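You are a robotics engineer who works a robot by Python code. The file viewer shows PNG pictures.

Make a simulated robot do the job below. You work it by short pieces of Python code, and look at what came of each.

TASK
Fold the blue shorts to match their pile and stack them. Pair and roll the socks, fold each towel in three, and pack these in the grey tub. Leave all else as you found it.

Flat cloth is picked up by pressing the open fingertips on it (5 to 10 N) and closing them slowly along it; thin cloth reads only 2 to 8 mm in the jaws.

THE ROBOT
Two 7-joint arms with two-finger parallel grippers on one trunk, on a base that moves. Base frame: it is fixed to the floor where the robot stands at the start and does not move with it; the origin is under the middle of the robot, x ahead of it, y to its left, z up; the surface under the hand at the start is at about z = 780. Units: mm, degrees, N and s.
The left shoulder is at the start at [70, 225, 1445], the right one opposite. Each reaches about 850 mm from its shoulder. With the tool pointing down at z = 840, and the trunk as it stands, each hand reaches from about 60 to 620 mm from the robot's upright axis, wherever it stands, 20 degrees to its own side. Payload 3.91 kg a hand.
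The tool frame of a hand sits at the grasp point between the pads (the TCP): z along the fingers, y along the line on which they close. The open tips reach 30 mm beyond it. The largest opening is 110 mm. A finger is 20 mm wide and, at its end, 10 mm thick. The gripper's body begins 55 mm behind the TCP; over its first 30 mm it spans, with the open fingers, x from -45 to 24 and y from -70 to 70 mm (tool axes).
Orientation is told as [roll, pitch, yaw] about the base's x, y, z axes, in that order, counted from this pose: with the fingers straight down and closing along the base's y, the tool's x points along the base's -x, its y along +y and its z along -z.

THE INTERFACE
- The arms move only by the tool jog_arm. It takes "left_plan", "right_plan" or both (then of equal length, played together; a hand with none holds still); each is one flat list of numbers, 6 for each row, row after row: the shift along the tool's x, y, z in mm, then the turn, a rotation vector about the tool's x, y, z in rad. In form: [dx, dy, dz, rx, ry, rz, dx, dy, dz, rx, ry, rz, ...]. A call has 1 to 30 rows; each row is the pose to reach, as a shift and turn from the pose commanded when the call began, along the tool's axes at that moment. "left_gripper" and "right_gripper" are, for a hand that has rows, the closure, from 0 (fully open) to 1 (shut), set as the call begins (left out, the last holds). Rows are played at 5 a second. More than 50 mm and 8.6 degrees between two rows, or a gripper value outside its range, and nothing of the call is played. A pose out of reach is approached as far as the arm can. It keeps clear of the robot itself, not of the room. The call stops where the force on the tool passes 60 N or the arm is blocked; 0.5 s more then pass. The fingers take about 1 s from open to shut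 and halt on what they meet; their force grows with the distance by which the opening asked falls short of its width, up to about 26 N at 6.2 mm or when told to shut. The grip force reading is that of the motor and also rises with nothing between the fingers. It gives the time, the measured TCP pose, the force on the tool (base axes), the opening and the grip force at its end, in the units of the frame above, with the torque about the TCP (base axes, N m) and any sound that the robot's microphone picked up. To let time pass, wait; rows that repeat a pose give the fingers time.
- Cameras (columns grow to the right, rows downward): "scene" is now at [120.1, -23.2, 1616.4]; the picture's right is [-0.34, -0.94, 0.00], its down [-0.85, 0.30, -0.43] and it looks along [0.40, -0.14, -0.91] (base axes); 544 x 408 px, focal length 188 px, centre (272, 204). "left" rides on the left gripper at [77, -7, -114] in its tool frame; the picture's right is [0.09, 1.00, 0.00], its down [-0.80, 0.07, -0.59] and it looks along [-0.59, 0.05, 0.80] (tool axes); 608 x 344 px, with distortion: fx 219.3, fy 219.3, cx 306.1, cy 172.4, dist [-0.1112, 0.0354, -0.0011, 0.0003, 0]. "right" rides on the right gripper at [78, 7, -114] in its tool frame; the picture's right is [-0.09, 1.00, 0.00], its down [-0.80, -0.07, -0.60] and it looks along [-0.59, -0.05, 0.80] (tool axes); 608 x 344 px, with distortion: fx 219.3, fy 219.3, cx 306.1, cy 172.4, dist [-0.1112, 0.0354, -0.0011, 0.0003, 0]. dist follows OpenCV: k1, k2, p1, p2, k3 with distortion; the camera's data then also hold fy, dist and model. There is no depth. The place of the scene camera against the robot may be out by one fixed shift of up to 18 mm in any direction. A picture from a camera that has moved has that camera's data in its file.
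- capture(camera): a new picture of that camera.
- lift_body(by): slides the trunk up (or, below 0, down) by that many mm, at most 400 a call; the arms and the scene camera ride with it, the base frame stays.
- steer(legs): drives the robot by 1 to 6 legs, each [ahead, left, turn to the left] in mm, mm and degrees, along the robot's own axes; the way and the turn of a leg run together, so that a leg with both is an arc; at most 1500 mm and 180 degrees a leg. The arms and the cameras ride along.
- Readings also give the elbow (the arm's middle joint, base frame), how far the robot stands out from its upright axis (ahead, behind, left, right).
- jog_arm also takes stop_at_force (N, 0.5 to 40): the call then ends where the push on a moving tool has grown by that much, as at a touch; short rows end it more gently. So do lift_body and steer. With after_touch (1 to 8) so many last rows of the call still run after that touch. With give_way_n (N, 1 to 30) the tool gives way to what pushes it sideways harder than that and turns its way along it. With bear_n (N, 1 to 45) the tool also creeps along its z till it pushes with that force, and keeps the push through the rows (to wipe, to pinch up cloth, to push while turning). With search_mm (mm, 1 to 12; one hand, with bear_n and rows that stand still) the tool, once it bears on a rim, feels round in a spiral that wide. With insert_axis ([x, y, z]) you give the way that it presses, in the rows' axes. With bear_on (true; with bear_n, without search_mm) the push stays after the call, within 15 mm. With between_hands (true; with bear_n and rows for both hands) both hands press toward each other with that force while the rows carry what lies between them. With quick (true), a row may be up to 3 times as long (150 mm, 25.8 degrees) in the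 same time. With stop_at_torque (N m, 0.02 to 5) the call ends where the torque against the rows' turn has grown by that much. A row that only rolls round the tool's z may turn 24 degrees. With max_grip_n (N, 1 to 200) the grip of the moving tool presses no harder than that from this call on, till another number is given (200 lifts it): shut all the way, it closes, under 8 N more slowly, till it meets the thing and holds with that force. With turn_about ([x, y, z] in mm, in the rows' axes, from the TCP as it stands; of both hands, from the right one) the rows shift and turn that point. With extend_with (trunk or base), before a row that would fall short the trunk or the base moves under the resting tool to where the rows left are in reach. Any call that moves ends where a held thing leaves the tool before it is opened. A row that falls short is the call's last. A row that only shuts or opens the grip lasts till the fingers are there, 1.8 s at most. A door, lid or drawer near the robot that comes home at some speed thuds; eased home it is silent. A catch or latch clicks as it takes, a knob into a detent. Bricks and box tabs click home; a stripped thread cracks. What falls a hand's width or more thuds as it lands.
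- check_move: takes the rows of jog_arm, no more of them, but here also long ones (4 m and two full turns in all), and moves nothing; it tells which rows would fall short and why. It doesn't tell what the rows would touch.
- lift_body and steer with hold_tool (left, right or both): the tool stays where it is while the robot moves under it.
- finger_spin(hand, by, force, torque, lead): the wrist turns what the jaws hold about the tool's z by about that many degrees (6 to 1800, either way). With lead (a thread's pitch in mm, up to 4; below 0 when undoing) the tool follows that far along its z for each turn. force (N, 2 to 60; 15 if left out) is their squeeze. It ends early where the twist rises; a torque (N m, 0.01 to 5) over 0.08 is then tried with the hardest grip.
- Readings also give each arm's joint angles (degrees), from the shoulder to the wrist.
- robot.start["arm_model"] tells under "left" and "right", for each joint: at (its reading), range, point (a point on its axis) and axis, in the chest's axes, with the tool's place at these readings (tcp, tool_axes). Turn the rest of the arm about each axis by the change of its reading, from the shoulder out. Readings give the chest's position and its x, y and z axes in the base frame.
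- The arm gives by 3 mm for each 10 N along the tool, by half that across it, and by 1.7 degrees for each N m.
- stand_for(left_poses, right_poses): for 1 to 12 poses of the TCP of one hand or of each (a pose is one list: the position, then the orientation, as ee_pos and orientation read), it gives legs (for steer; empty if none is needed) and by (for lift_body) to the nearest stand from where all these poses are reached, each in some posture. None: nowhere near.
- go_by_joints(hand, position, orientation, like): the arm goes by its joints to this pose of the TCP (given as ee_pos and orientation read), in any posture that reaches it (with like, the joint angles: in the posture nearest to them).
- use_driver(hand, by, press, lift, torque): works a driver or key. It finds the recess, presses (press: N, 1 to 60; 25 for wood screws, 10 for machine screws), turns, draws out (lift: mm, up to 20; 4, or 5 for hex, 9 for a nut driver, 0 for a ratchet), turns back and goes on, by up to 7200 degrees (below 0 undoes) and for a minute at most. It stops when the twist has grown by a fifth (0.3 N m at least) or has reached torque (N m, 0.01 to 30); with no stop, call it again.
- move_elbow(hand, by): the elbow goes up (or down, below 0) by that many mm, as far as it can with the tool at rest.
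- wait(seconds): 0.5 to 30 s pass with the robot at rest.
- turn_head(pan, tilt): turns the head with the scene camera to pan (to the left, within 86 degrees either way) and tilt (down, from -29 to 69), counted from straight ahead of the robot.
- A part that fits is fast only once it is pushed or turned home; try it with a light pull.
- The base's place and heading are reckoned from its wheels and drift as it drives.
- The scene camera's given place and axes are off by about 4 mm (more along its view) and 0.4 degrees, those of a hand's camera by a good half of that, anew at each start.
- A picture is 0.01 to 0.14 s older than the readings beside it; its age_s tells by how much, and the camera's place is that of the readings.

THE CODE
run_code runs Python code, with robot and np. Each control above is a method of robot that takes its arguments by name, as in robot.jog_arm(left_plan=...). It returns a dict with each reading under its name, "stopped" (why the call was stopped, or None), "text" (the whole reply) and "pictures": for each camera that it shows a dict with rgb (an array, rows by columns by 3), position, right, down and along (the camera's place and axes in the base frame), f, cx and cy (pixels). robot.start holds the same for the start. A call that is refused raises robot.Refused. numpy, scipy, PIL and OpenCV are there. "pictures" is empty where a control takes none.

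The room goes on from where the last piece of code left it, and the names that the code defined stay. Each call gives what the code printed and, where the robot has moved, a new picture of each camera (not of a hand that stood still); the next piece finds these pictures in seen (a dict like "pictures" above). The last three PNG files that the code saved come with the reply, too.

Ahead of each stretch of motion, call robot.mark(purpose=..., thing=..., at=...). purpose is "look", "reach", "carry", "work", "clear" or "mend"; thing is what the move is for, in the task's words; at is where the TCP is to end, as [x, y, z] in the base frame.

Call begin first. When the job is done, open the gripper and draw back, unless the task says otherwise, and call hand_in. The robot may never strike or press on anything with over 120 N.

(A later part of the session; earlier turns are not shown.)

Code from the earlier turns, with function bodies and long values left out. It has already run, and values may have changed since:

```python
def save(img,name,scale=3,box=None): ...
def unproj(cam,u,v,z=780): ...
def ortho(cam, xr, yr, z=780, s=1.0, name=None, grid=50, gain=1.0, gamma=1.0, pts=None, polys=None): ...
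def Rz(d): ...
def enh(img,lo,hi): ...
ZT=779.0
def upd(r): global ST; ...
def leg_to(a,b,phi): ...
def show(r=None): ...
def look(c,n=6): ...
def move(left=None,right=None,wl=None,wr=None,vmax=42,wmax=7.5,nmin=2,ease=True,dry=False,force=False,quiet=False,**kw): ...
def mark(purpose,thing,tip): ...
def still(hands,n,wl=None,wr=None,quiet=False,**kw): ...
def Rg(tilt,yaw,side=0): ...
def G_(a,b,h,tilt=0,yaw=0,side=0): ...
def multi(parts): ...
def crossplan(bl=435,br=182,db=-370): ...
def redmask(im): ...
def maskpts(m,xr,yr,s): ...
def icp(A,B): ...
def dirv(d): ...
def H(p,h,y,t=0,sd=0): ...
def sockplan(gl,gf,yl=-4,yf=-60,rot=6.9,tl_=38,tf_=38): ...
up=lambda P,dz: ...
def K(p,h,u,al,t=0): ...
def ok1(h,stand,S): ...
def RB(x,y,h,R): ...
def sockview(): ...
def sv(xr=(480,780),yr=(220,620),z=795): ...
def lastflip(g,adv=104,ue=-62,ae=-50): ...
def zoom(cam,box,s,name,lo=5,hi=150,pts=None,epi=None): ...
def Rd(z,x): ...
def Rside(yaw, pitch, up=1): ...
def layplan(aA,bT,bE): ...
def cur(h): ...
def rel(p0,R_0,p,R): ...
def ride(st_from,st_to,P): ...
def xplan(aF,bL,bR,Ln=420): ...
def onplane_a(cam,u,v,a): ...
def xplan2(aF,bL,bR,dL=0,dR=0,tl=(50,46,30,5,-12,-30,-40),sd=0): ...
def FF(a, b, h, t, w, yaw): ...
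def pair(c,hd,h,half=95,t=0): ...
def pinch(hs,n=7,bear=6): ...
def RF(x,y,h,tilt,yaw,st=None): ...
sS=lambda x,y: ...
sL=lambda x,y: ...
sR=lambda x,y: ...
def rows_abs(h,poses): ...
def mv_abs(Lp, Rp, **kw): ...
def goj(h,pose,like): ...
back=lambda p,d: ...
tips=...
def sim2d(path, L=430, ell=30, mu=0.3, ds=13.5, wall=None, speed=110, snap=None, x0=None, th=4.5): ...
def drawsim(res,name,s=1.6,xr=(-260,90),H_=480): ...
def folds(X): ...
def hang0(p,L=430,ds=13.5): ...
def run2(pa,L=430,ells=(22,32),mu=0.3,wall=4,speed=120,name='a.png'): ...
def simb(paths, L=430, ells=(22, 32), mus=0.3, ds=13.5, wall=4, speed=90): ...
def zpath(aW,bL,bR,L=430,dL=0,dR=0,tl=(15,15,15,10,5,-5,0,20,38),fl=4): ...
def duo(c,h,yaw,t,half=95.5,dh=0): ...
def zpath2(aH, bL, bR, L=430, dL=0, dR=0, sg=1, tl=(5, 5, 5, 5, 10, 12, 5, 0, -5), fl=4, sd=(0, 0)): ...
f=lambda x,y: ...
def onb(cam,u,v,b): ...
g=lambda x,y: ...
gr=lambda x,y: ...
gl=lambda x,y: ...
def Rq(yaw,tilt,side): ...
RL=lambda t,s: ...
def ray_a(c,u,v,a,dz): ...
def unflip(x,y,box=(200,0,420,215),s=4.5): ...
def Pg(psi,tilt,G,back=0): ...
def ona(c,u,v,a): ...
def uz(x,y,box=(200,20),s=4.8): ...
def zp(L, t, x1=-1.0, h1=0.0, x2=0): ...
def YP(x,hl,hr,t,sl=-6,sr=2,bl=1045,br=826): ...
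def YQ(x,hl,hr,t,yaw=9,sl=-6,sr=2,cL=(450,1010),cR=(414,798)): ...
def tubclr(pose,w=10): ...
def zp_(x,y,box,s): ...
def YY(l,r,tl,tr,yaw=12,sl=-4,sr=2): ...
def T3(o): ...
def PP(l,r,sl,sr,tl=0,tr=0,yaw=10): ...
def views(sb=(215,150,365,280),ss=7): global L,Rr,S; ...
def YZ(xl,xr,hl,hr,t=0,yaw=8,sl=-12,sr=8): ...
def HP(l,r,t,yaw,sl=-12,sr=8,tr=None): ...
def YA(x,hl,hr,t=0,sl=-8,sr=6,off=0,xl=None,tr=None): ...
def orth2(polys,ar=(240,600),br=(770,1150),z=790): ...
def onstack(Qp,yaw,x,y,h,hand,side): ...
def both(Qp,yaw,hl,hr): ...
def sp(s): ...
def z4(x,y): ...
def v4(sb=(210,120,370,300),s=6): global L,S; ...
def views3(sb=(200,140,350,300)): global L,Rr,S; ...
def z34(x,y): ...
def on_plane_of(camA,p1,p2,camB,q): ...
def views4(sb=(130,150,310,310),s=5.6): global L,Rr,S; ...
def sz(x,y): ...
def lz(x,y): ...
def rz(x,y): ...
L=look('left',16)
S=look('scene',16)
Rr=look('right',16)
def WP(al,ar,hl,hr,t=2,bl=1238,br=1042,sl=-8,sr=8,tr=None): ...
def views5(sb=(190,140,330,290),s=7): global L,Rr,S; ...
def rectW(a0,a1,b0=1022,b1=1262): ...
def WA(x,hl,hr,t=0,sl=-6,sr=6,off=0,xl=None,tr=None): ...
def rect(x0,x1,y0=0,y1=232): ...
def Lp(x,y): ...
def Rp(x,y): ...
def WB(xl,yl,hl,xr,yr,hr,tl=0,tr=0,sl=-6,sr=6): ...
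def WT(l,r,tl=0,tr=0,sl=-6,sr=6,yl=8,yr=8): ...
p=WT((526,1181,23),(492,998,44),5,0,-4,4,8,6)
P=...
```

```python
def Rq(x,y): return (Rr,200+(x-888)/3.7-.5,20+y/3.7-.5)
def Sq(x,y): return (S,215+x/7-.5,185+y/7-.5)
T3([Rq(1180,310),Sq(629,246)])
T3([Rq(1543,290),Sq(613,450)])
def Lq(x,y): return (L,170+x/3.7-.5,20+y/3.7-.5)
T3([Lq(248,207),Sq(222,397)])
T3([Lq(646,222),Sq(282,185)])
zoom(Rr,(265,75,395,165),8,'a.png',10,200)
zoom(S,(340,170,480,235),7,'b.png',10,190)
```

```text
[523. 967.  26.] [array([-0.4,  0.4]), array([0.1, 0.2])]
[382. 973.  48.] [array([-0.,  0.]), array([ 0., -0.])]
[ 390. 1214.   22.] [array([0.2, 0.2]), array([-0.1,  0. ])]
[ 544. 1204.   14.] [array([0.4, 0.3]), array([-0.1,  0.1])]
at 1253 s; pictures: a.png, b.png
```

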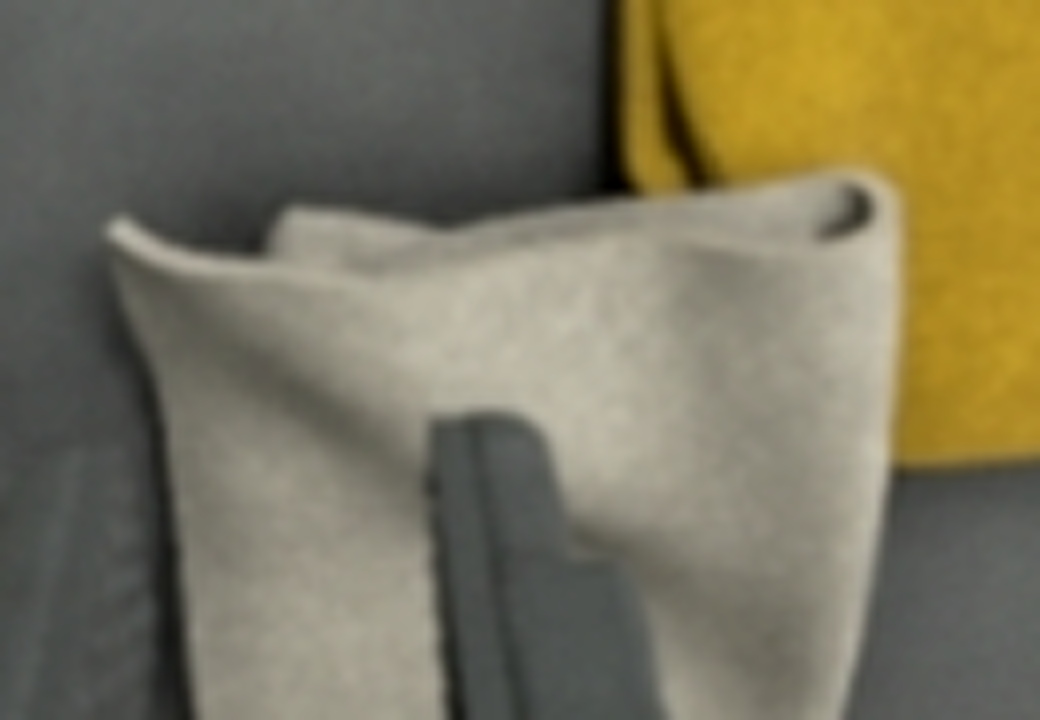

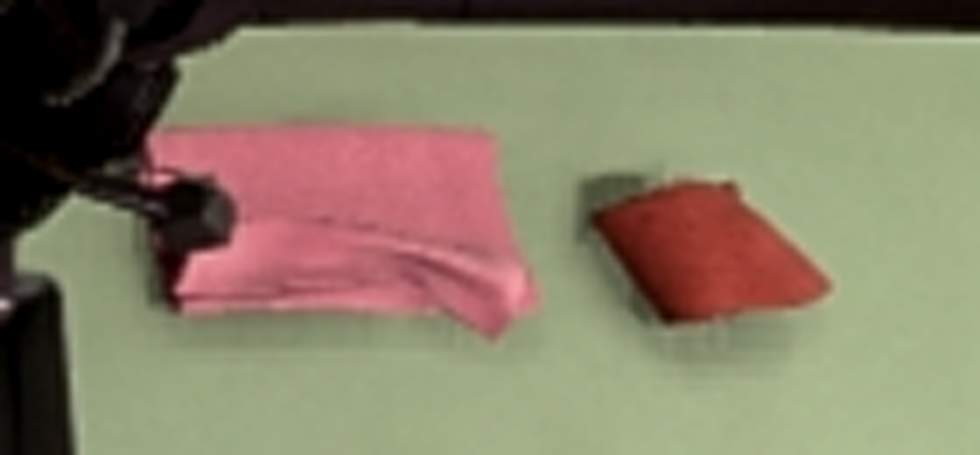

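```python
mark('reach','pink towel',[600,670,ZT+200])
lg=leg_to(160,577,0);print(lg)
r=upd(robot.steer(legs=[lg]));show(r)
L=look('left',8);S=look('scene',10);Rr=look('right',8)
save(np.hstack([enh(L['rgb'],5,170)[0:220,130:480],enh(Rr['rgb'],10,220)[0:220,130:480]]),'b.png',2.6)
ortho(S,(520,850),(250,780),790,2,'a.png',25,1.3)
```

```text
[92.04994541279814, -485.93071194866036, -7.199999999999999]
t 1256.2 stand [ 158.7  577.3    0.  1430. ]
 left tip [625.9 677.1 978.6] ori [   0.2   -3.7 -103. ] F [ 0.5 -2.9 -4. ] w 20.5 gf 0.1 q [  86   27 -115   91  -60   -2   51]
 right tip [579.4 395.5 979.9] ori [ 0.  -4.2 78.5] F [ 2.1  0.5 -1.3] w 26.2 gf 0.1 q [  90   44 -121  106  -56   -7   71]
 stops so far: 2
at 1256 s; pictures: scene, right, left, b.png, a.png
```

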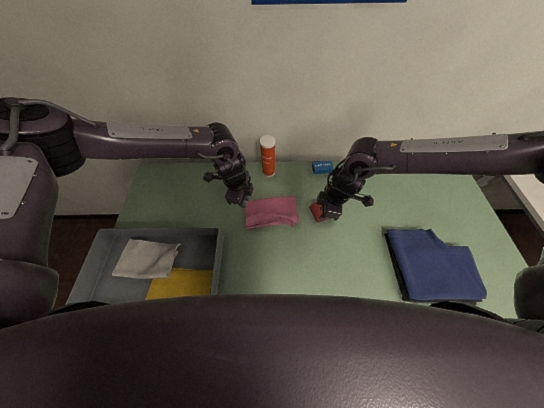

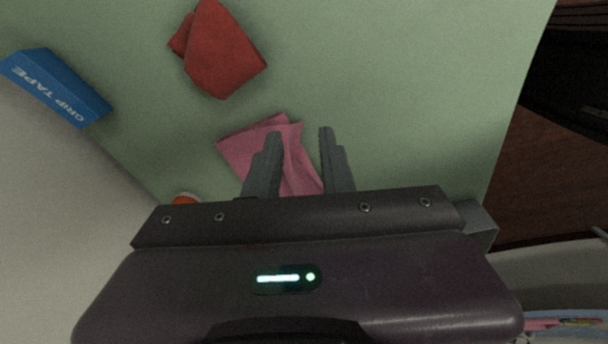

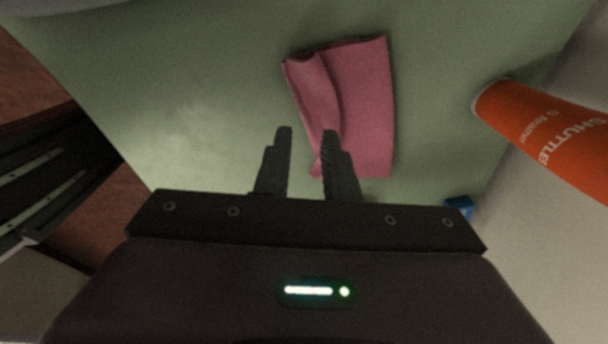

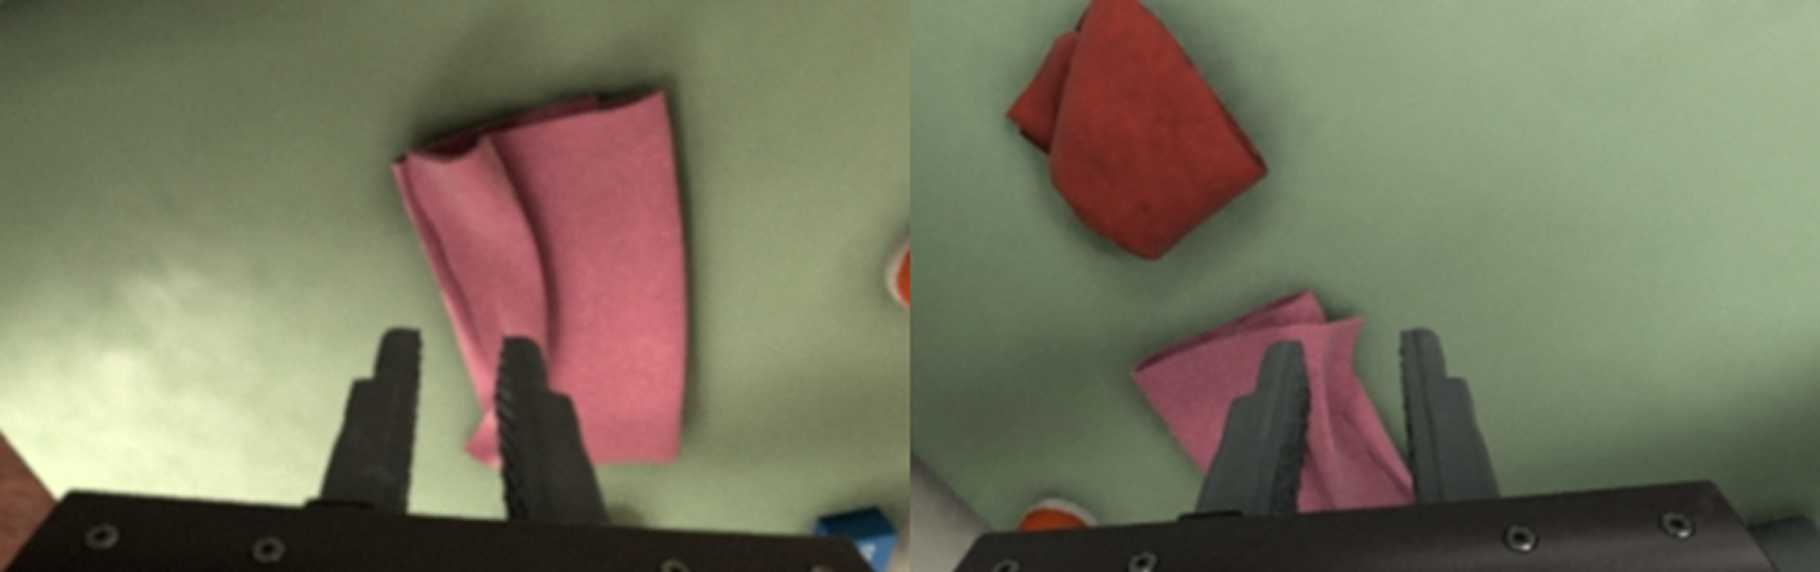

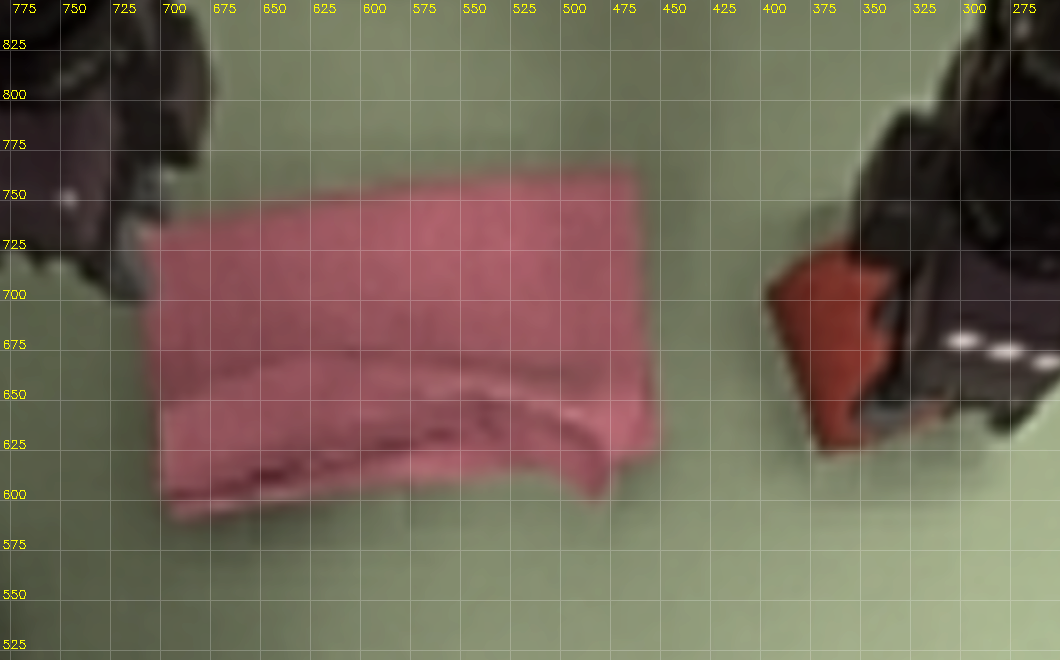

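```python
zoom(L,(270,25,405,190),6,'a.png',5,150)
zoom(Rr,(205,100,335,200),8,'b.png',10,170)
zoom(S,(375,215,495,310),9,'c.png',10,170)
```

```text
at 1256 s; pictures: a.png, b.png, c.png
```

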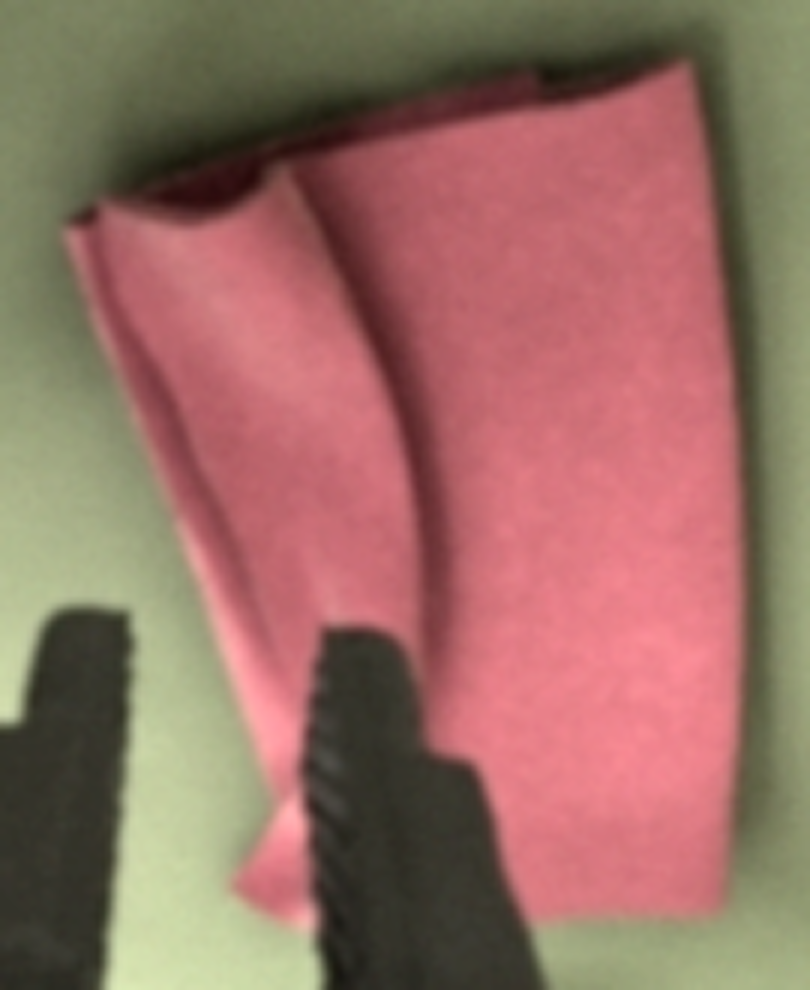

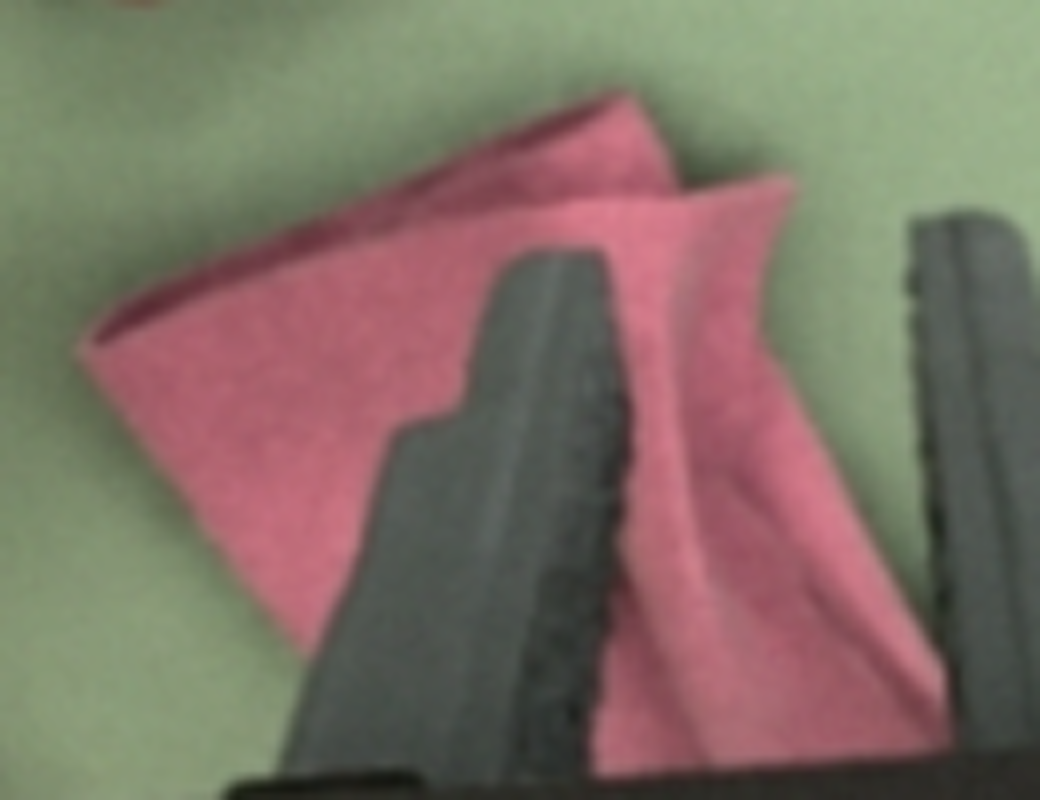

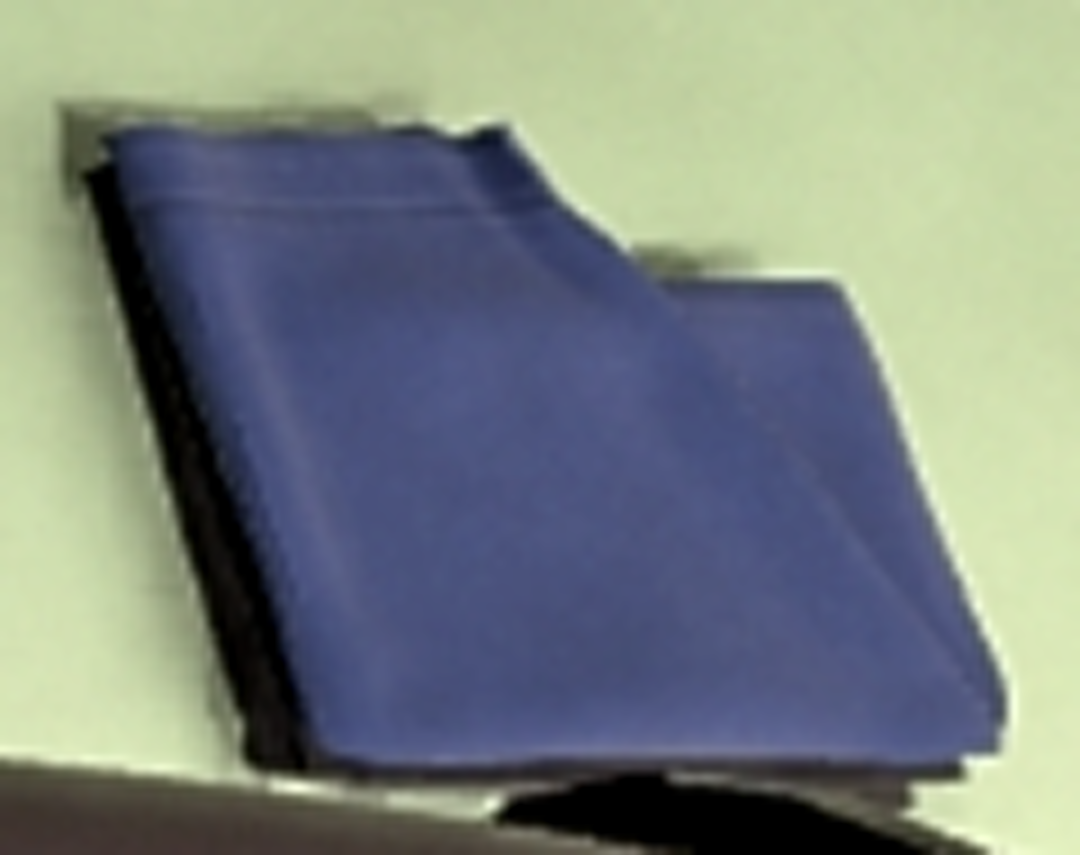

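```python
def Lz(x,y,h): return unproj(L,270+x/6-.5,25+y/6-.5,ZT+h)[:2].round(0)
def Rzp(x,y,h): return unproj(Rr,205+x/8-.5,100+y/8-.5,ZT+h)[:2].round(0)
print('L nearfold',Lz(65,228,8),'flap',Lz(105,200,14),'ruck',Lz(283,165,30),'bottom corner',Lz(535,72,3),'farfold',Lz(692,62,10),'far right',Lz(725,912,10),'flap R',Lz(233,885,10))
print('R nearfold',Rzp(625,92,8),'flap',Rzp(797,180,10),'farfold',Rzp(75,350,10),'cross',Rzp(762,335,10))
T3([(L,270+233/6-.5,25+885/6-.5),(Rr,205+797/8-.5,100+180/8-.5)])
T3([(L,270+725/6-.5,25+912/6-.5),(Rr,205+75/8-.5,100+350/8-.5)])
ortho(L,(560,800),(430,740),790,3,'a.png',25,1.7)
ortho(Rr,(560,800),(430,740),790,3,'b.png',25,1.5)
```

```text
L nearfold [590. 693.] flap [601. 699.] ruck [642. 704.] bottom corner [701. 711.] farfold [734. 710.] far right [765. 455.] flap R [602. 489.]
R nearfold [628. 447.] flap [600. 476.] farfold [768. 466.] cross [619. 510.]
[602. 481.  -0.] [array([0.2, 0. ]), array([ 0.2, -0. ])]
[762. 462.  18.] [array([0.3, 0.1]), array([ 0.4, -0.1])]
at 1256 s; pictures: a.png, b.png
```

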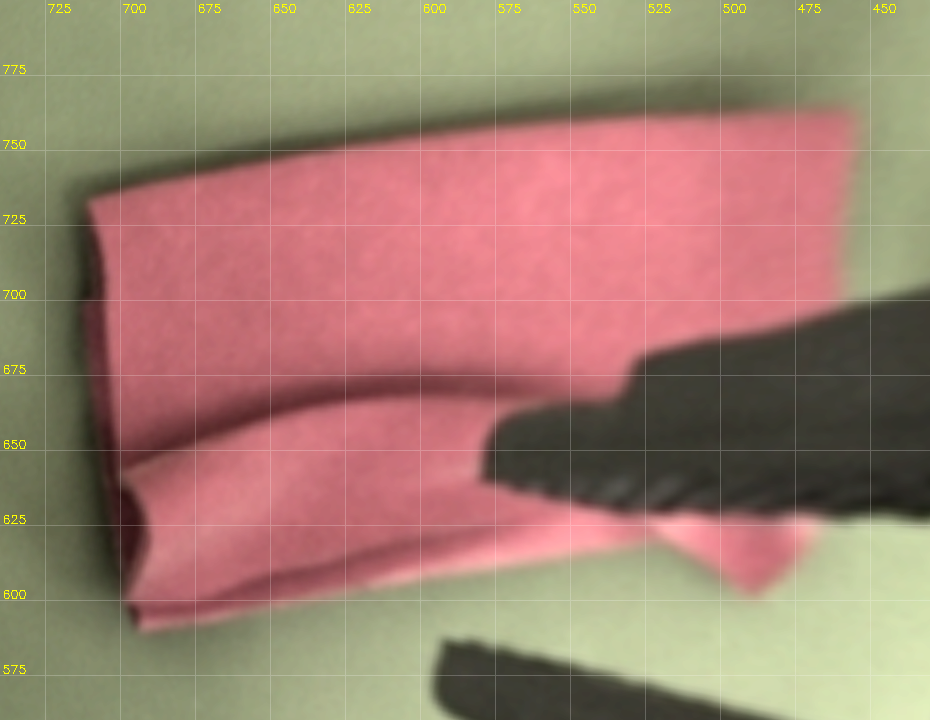

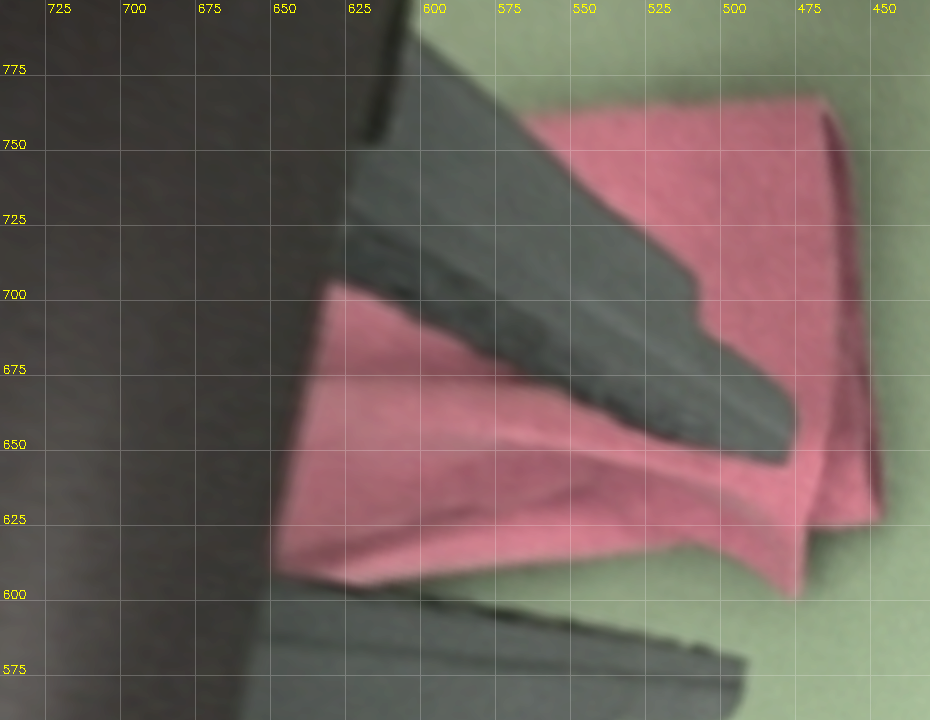

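```python
Pq=np.array([628.,447.]);py=8.8;pd=np.array([np.cos(np.radians(py)),np.sin(np.radians(py))]);pe=np.array([-pd[1],pd[0]])
def PK(xl,yl,hl,xr,yr,hr,tl=10,tr=10,sl=0,sr=0):
    l=Pq+yl*pe+xl*pd;r=Pq+yr*pe+xr*pd
    return ([l[0],l[1],ZT+hl],Rz(py)@Rg(tl,-90,sl)),([r[0],r[1],ZT+hr],Rz(py)@Rg(tr,90,sr))
def pxy(p): q=np.array(p[:2])-Pq;return np.array([q@pd,q@pe]).round(1)
p=PK(10,222,62,6,60,62)
print(move(left=[p[0]],right=[p[1]],dry=True))
mark('reach','pink towel',p[0][0])
r=move(left=[p[0]],right=[p[1]],wl=32,wr=44,vmax=30)
L=look('left',8);S=look('scene',10);Rr=look('right',8)
tl_=tips((np.array(PK(12,222,7,6,60,7)[0][0]),p[0][1]),32);tr_=tips((np.array(PK(12,222,7,6,60,7)[1][0]),p[1][1]),44)
zoom(L,(210,40,470,210),4,'a.png',5,150,pts=tl_)
zoom(Rr,(140,20,400,210),4,'b.png',10,190,pts=tr_)
```

```text
rows 6 every row is in reach
True
t 1258.8 stand [ 158.8  577.     0.  1430.6]
 left tip [605.4 666.1 841. ] ori [ 10.   -0.1 -81.2] F [ 0.  -0.5  0.1] w 32.3 gf 0.0 q [  68   19 -119   80  -46  -24   69]
 right tip [625.4 506.5 841.1] ori [-9.9 -0.1 98.6] F [ 0.2 -0.8 -0.1] w 44.0 gf 0.0 q [  72   14 -125   75  -42  -17   54]
 left joints allow a turn about the tool's z of: [260.0, -270.0] | right joints allow a turn about the tool's z of: [270.0, -240.0] | stops so far: 2
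at 1259 s; pictures: scene, right, left, a.png, b.png
```

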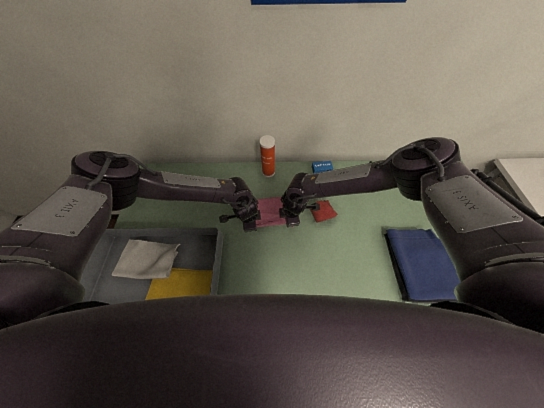

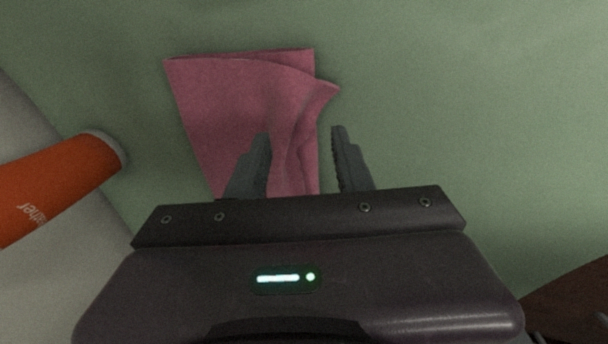

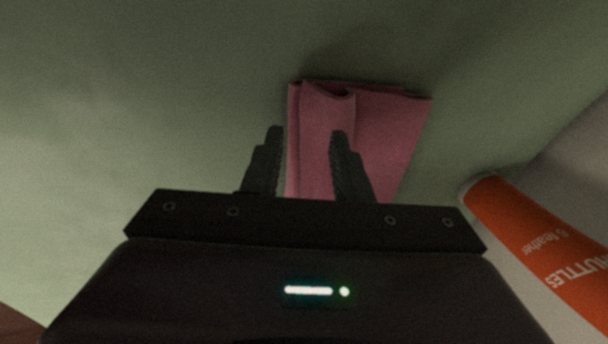

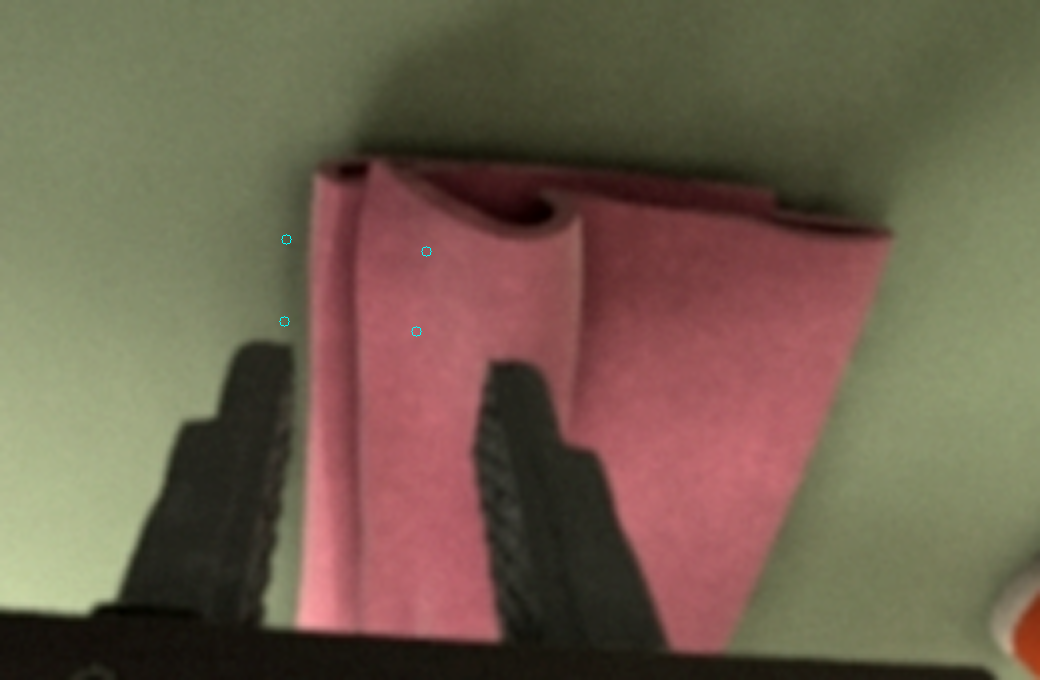

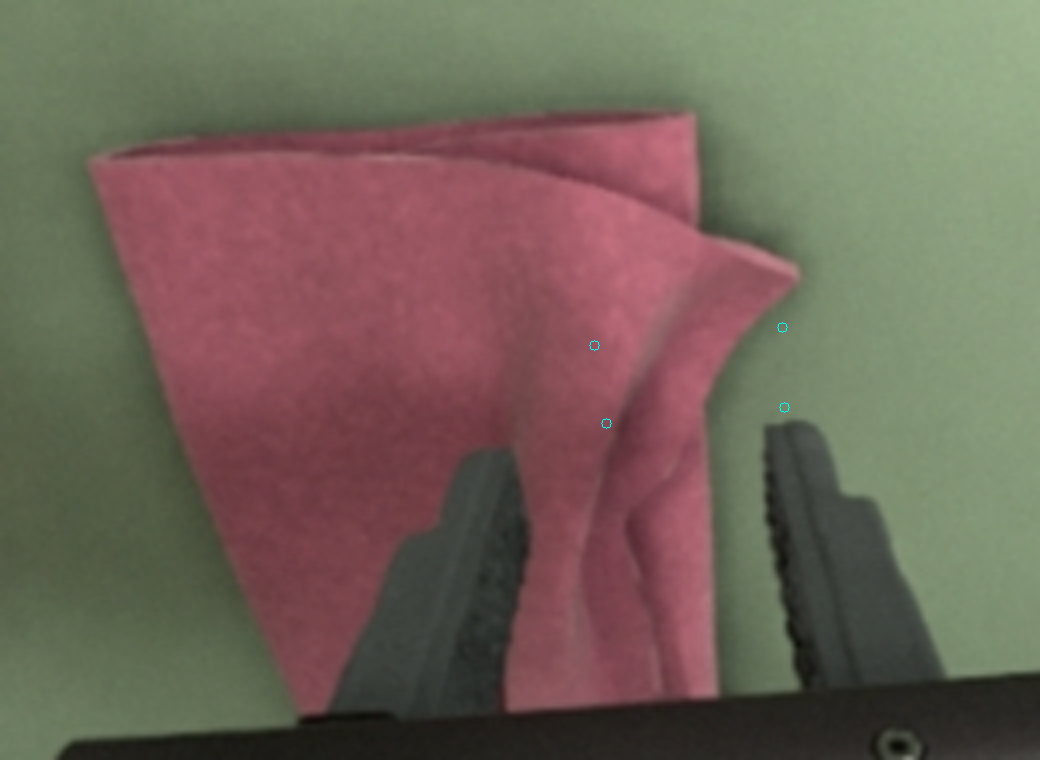

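```python
nn=np.array([0.906,-0.423]);hp=np.array([-7.,53.])
def PR(s,h,t=14,yy=-25):
    q=hp+s*nn;r=Pq+q[0]*pd+q[1]*pe
    return ([r[0],r[1],ZT+h],Rz(py+yy)@Rg(t,90,0))
def PL(x,h,t=5,y=228):
    l=Pq+x*pd+y*pe
    return ([l[0],l[1],ZT+h],Rz(py)@Rg(t,-90,0))
mark('reach','pink towel',PL(22,10)[0])
r=move(left=[PL(22,36)],right=[PR(12,36)],wl=32,wr=34,vmax=24)
L=look('left',8);Rr=look('right',8)
a_=PL(22,10);b_=PR(12,8)
zoom(L,(220,60,420,200),5,'a.png',5,130,pts=tips((np.array(a_[0]),a_[1]),32))
zoom(Rr,(200,40,400,200),5,'b.png',10,170,pts=tips((np.array(b_[0]),b_[1]),34))
```

```text
t 1260.4 stand [ 158.8  577.     0.  1430.5]
 left tip [614.4 675.4 814.8] ori [  5.1   0.2 -81.2] F [-1.4 -1.5 -1.9] w 32.3 gf 0.0 q [  65   16 -119   69  -46  -16   64]
 right tip [624.3 494.5 814.2] ori [-14.1   0.1  74.1] F [ 1.8 -0.9 -0.8] w 34.1 gf 0.0 q [  63   13 -119   70  -45  -27   73]
 left joints allow a turn about the tool's z of: [250.0, -260.0] | right joints allow a turn about the tool's z of: [250.0, -270.0] | stops so far: 2
at 1260 s; pictures: scene, right, left, a.png, b.png
```

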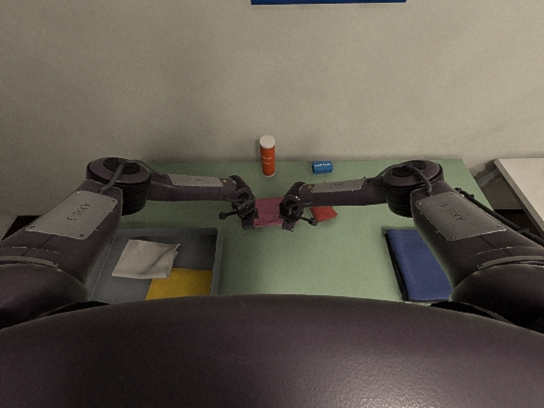

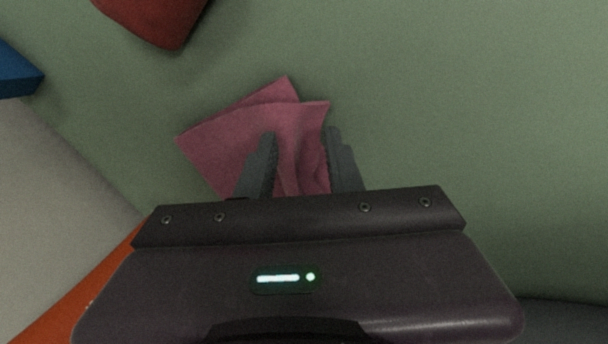

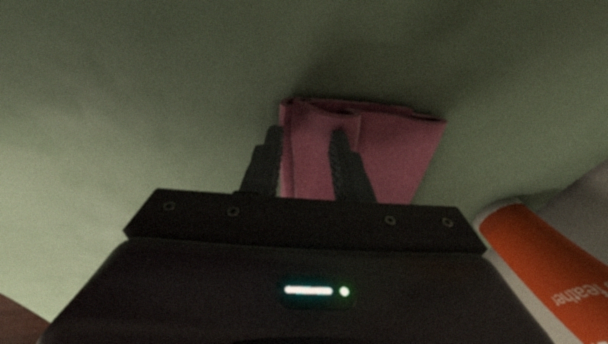

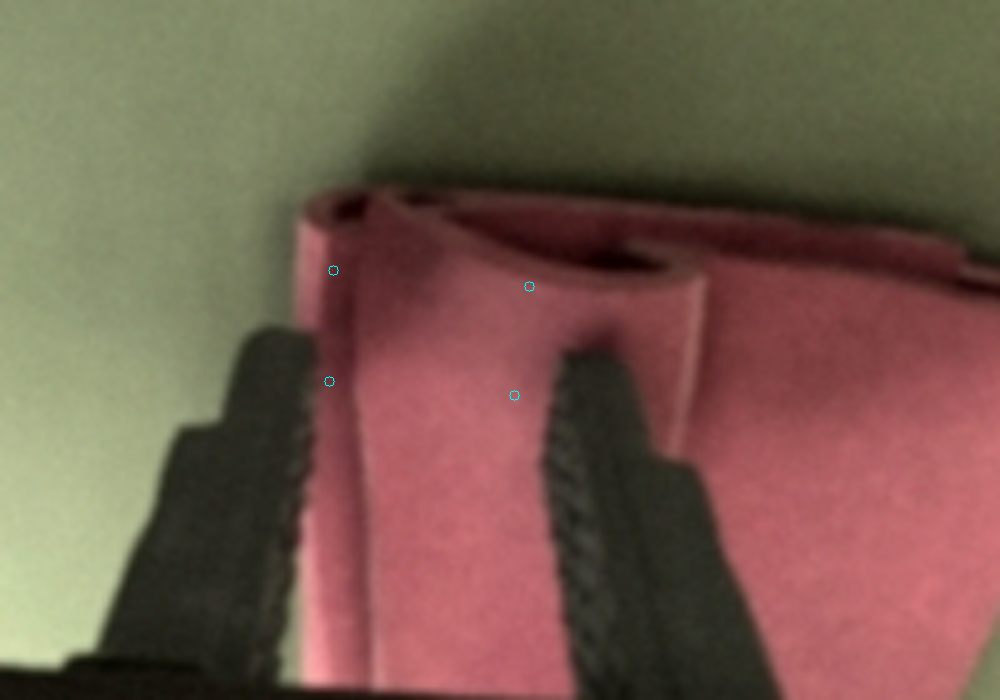

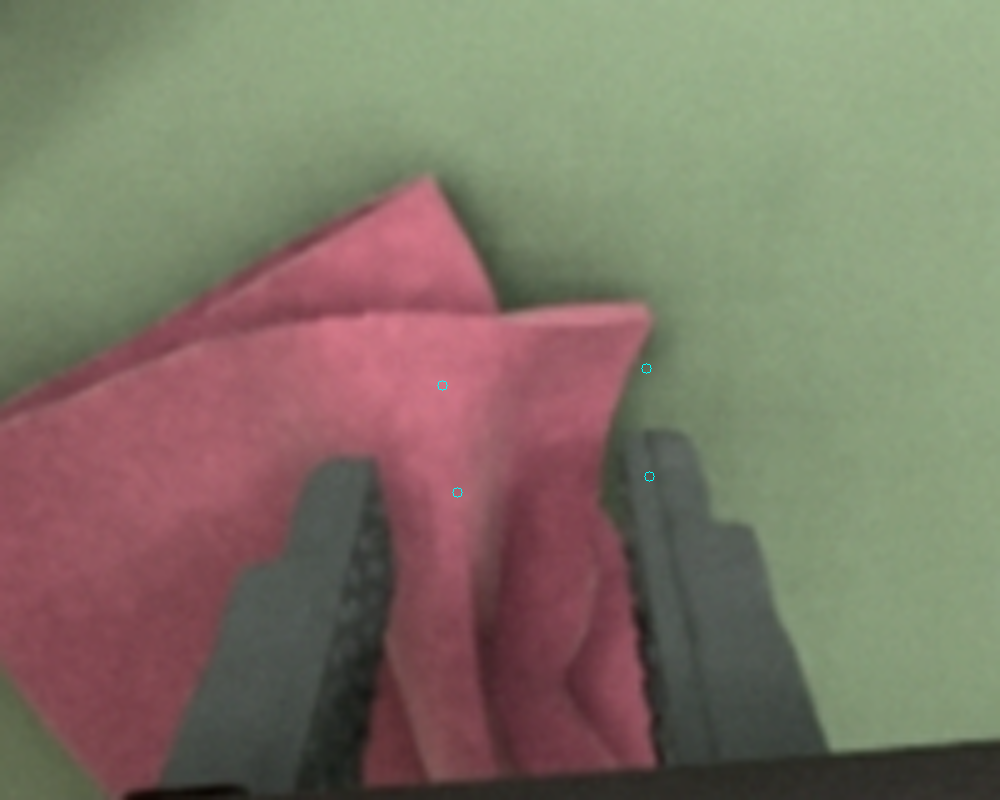

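```python
r=move(left=[PL(22,10.5),PL(21,10)],right=[PR(12,8.5),PR(-3,6.5)],vmax=9)
L=look('left',8);Rr=look('right',8)
im1=np.hstack([enh(L['rgb'],5,130)[60:200,220:420],enh(Rr['rgb'],10,170)[60:200,200:400]])
r=still(['left','right'],7,wl=0,wr=0,bear_n=3.5,max_grip_n=200)
L=look('left',8);Rr=look('right',8)
im2=np.hstack([enh(L['rgb'],5,130)[60:200,220:420],enh(Rr['rgb'],10,170)[60:200,200:400]])
save(np.vstack([im1,im2]),'a.png',4)
```

```text
t 1261.9 stand [ 158.8  577.     0.  1429.1]
 left tip [614.6 675.3 790.1] ori [  5.3   0.2 -81.2] F [ 1.5 -1.2  1.7] w 32.6 gf 0.8 q [  62   14 -120   63  -44  -14   61]
 right tip [611.6 499.5 787.7] ori [-14.3   0.   73.6] F [ 5.6 -4.1  4.4] w 34.1 gf 0.1 q [  60   10 -121   66  -42  -27   74]
 left joints allow a turn about the tool's z of: [250.0, -260.0] | right joints allow a turn about the tool's z of: [250.0, -260.0] | stops so far: 2
t 1268.3 stand [ 158.8  577.     0.  1429.1]
 left tip [614.8 676.1 789.2] ori [  4.9   0.  -81.3] F [-0.1 -0.5  3.1] w 5.3 gf 3.8 q [  62   14 -119   63  -44  -14   61]
 right tip [610.4 499.8 787.8] ori [-14.2  -0.3  73.6] F [ 2.3 -0.5  4.3] w 5.9 gf 19.7 q [  60   11 -121   66  -41  -27   73]
 left joints allow a turn about the tool's z of: [250.0, -260.0] | right joints allow a turn about the tool's z of: [250.0, -260.0] | stops so far: 2
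at 1268 s; pictures: scene, right, left, a.png
```

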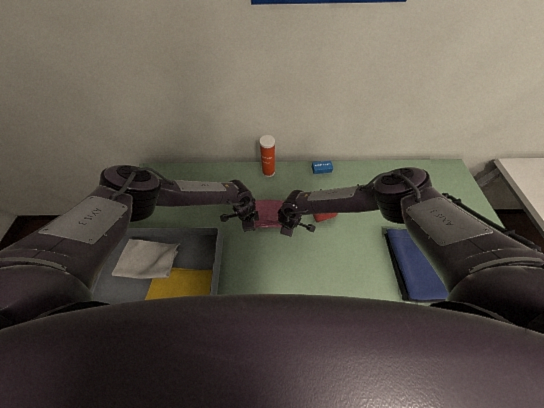

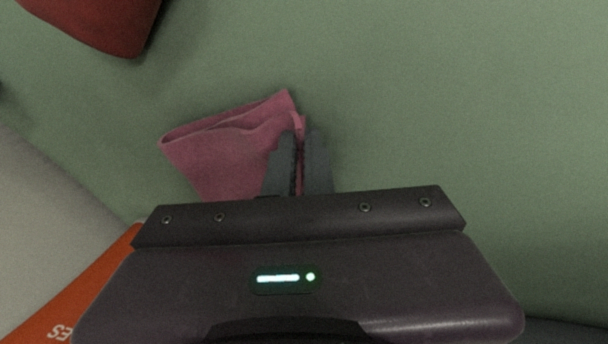

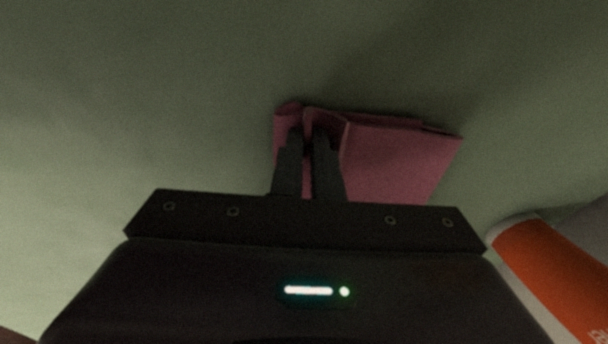

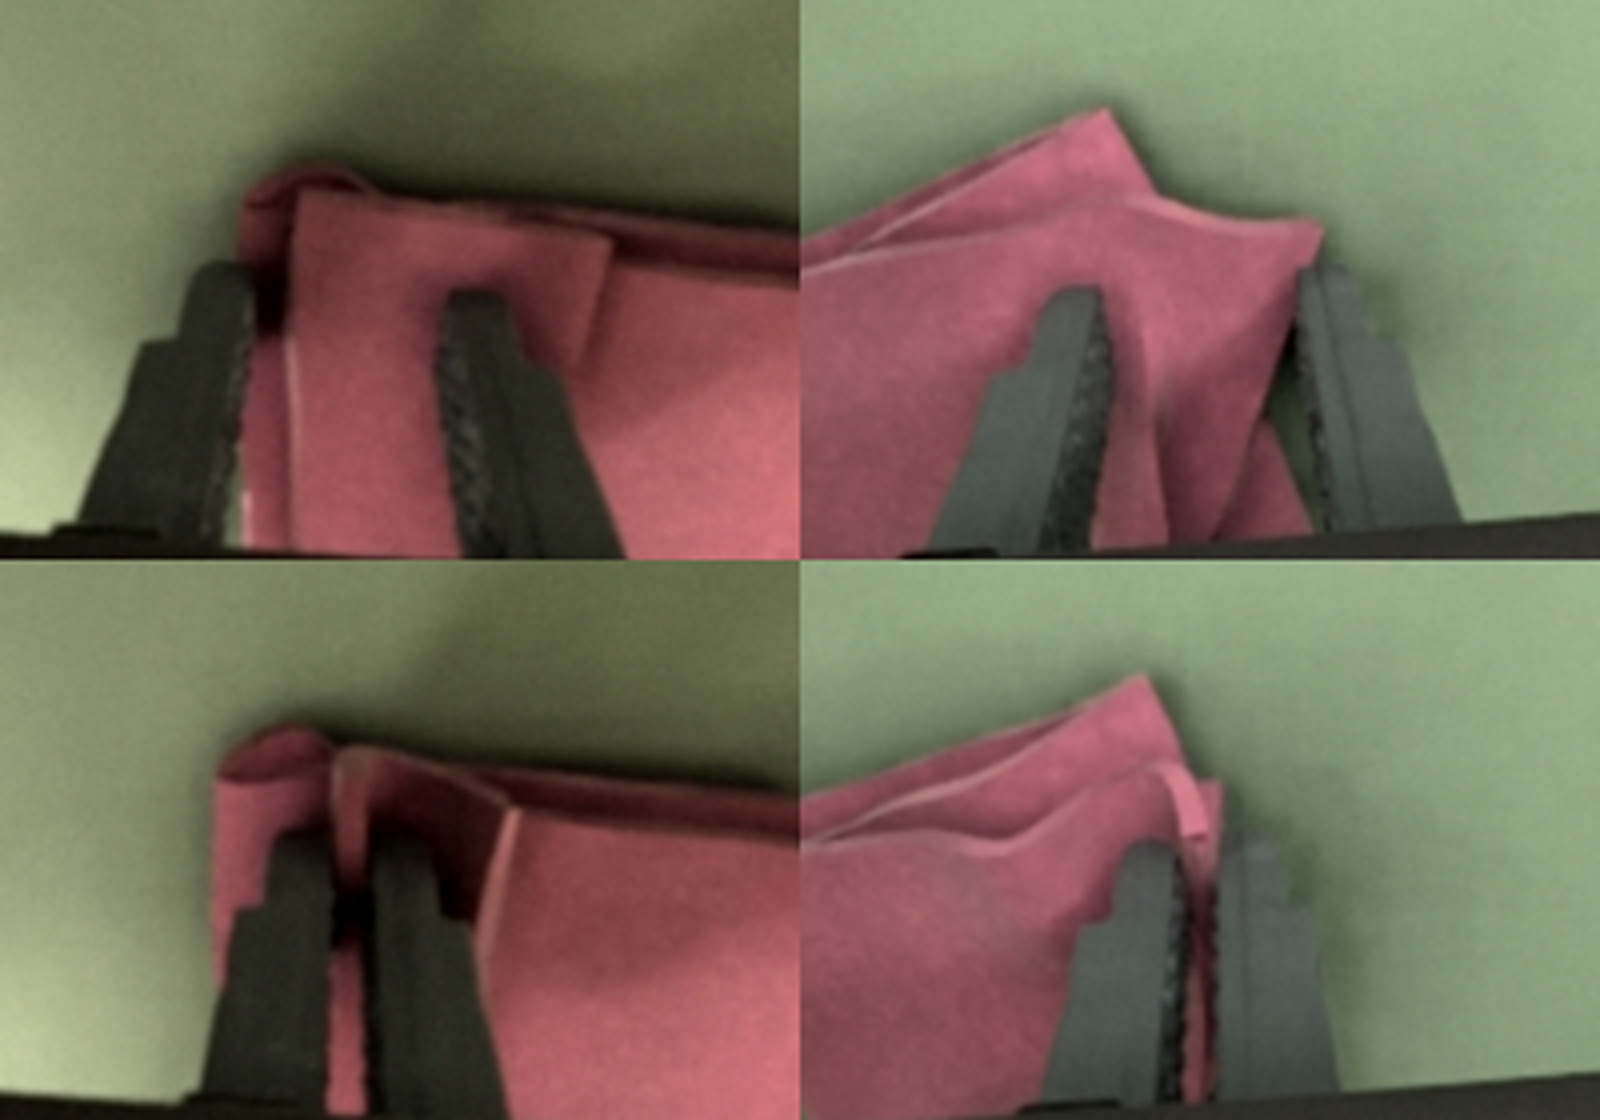

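```python
r=still(['left','right'],2)
mark('work','pink towel',PK(30,226,75,30,24,75)[0][0])
P=[PK(22,228,40,4,44,40,4,8),PK(36,226,85,34,28,85,0,0,-3,3)]
P[0]=(P[0][0],(P[0][1][0],Rz(py-14)@Rg(8,90,0)))
r=move(left=[p[0] for p in P],right=[p[1] for p in P],vmax=14)
views5(sb=(220,165,330,245),s=9)
save(np.hstack([enh(L['rgb'],5,150)[20:210,220:460],enh(Rr['rgb'],10,190)[20:210,150:390]]),'b.png',3.7)
```

```text
t 1268.8 stand [ 158.8  577.     0.  1429.1]
 left tip [614.8 676.1 789.2] ori [  4.9   0.  -81.3] F [-0.2 -0.6  3.1] w 5.3 gf 4.0 q [  62   14 -119   63  -44  -14   61]
 right tip [610.4 499.8 787.8] ori [-14.2  -0.3  73.6] F [ 2.3 -0.6  4.3] w 5.9 gf 19.8 q [  60   11 -121   66  -41  -27   73]
 left joints allow a turn about the tool's z of: [250.0, -260.0] | right joints allow a turn about the tool's z of: [250.0, -260.0] | stops so far: 2
t 1271.2 stand [ 158.8  577.     0.  1429.4]
 left tip [628.3 674.5 862.1] ori [ -0.2  -3.4 -81.3] F [ 1.1 -4.3 -1.8] w 2.9 gf 26.4 q [  70   21 -113   73  -52   -8   61]
 right tip [657.9 480.5 862.7] ori [ 0.2 -2.9 99. ] F [ 0.9  3.6 -0.5] w 5.7 gf 19.2 q [  74   13 -122   64  -49    2   47]
 left joints allow a turn about the tool's z of: [250.0, -270.0] | right joints allow a turn about the tool's z of: [270.0, -230.0] | stops so far: 2
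at 1271 s; pictures: scene, right, left, a.png, b.png
```

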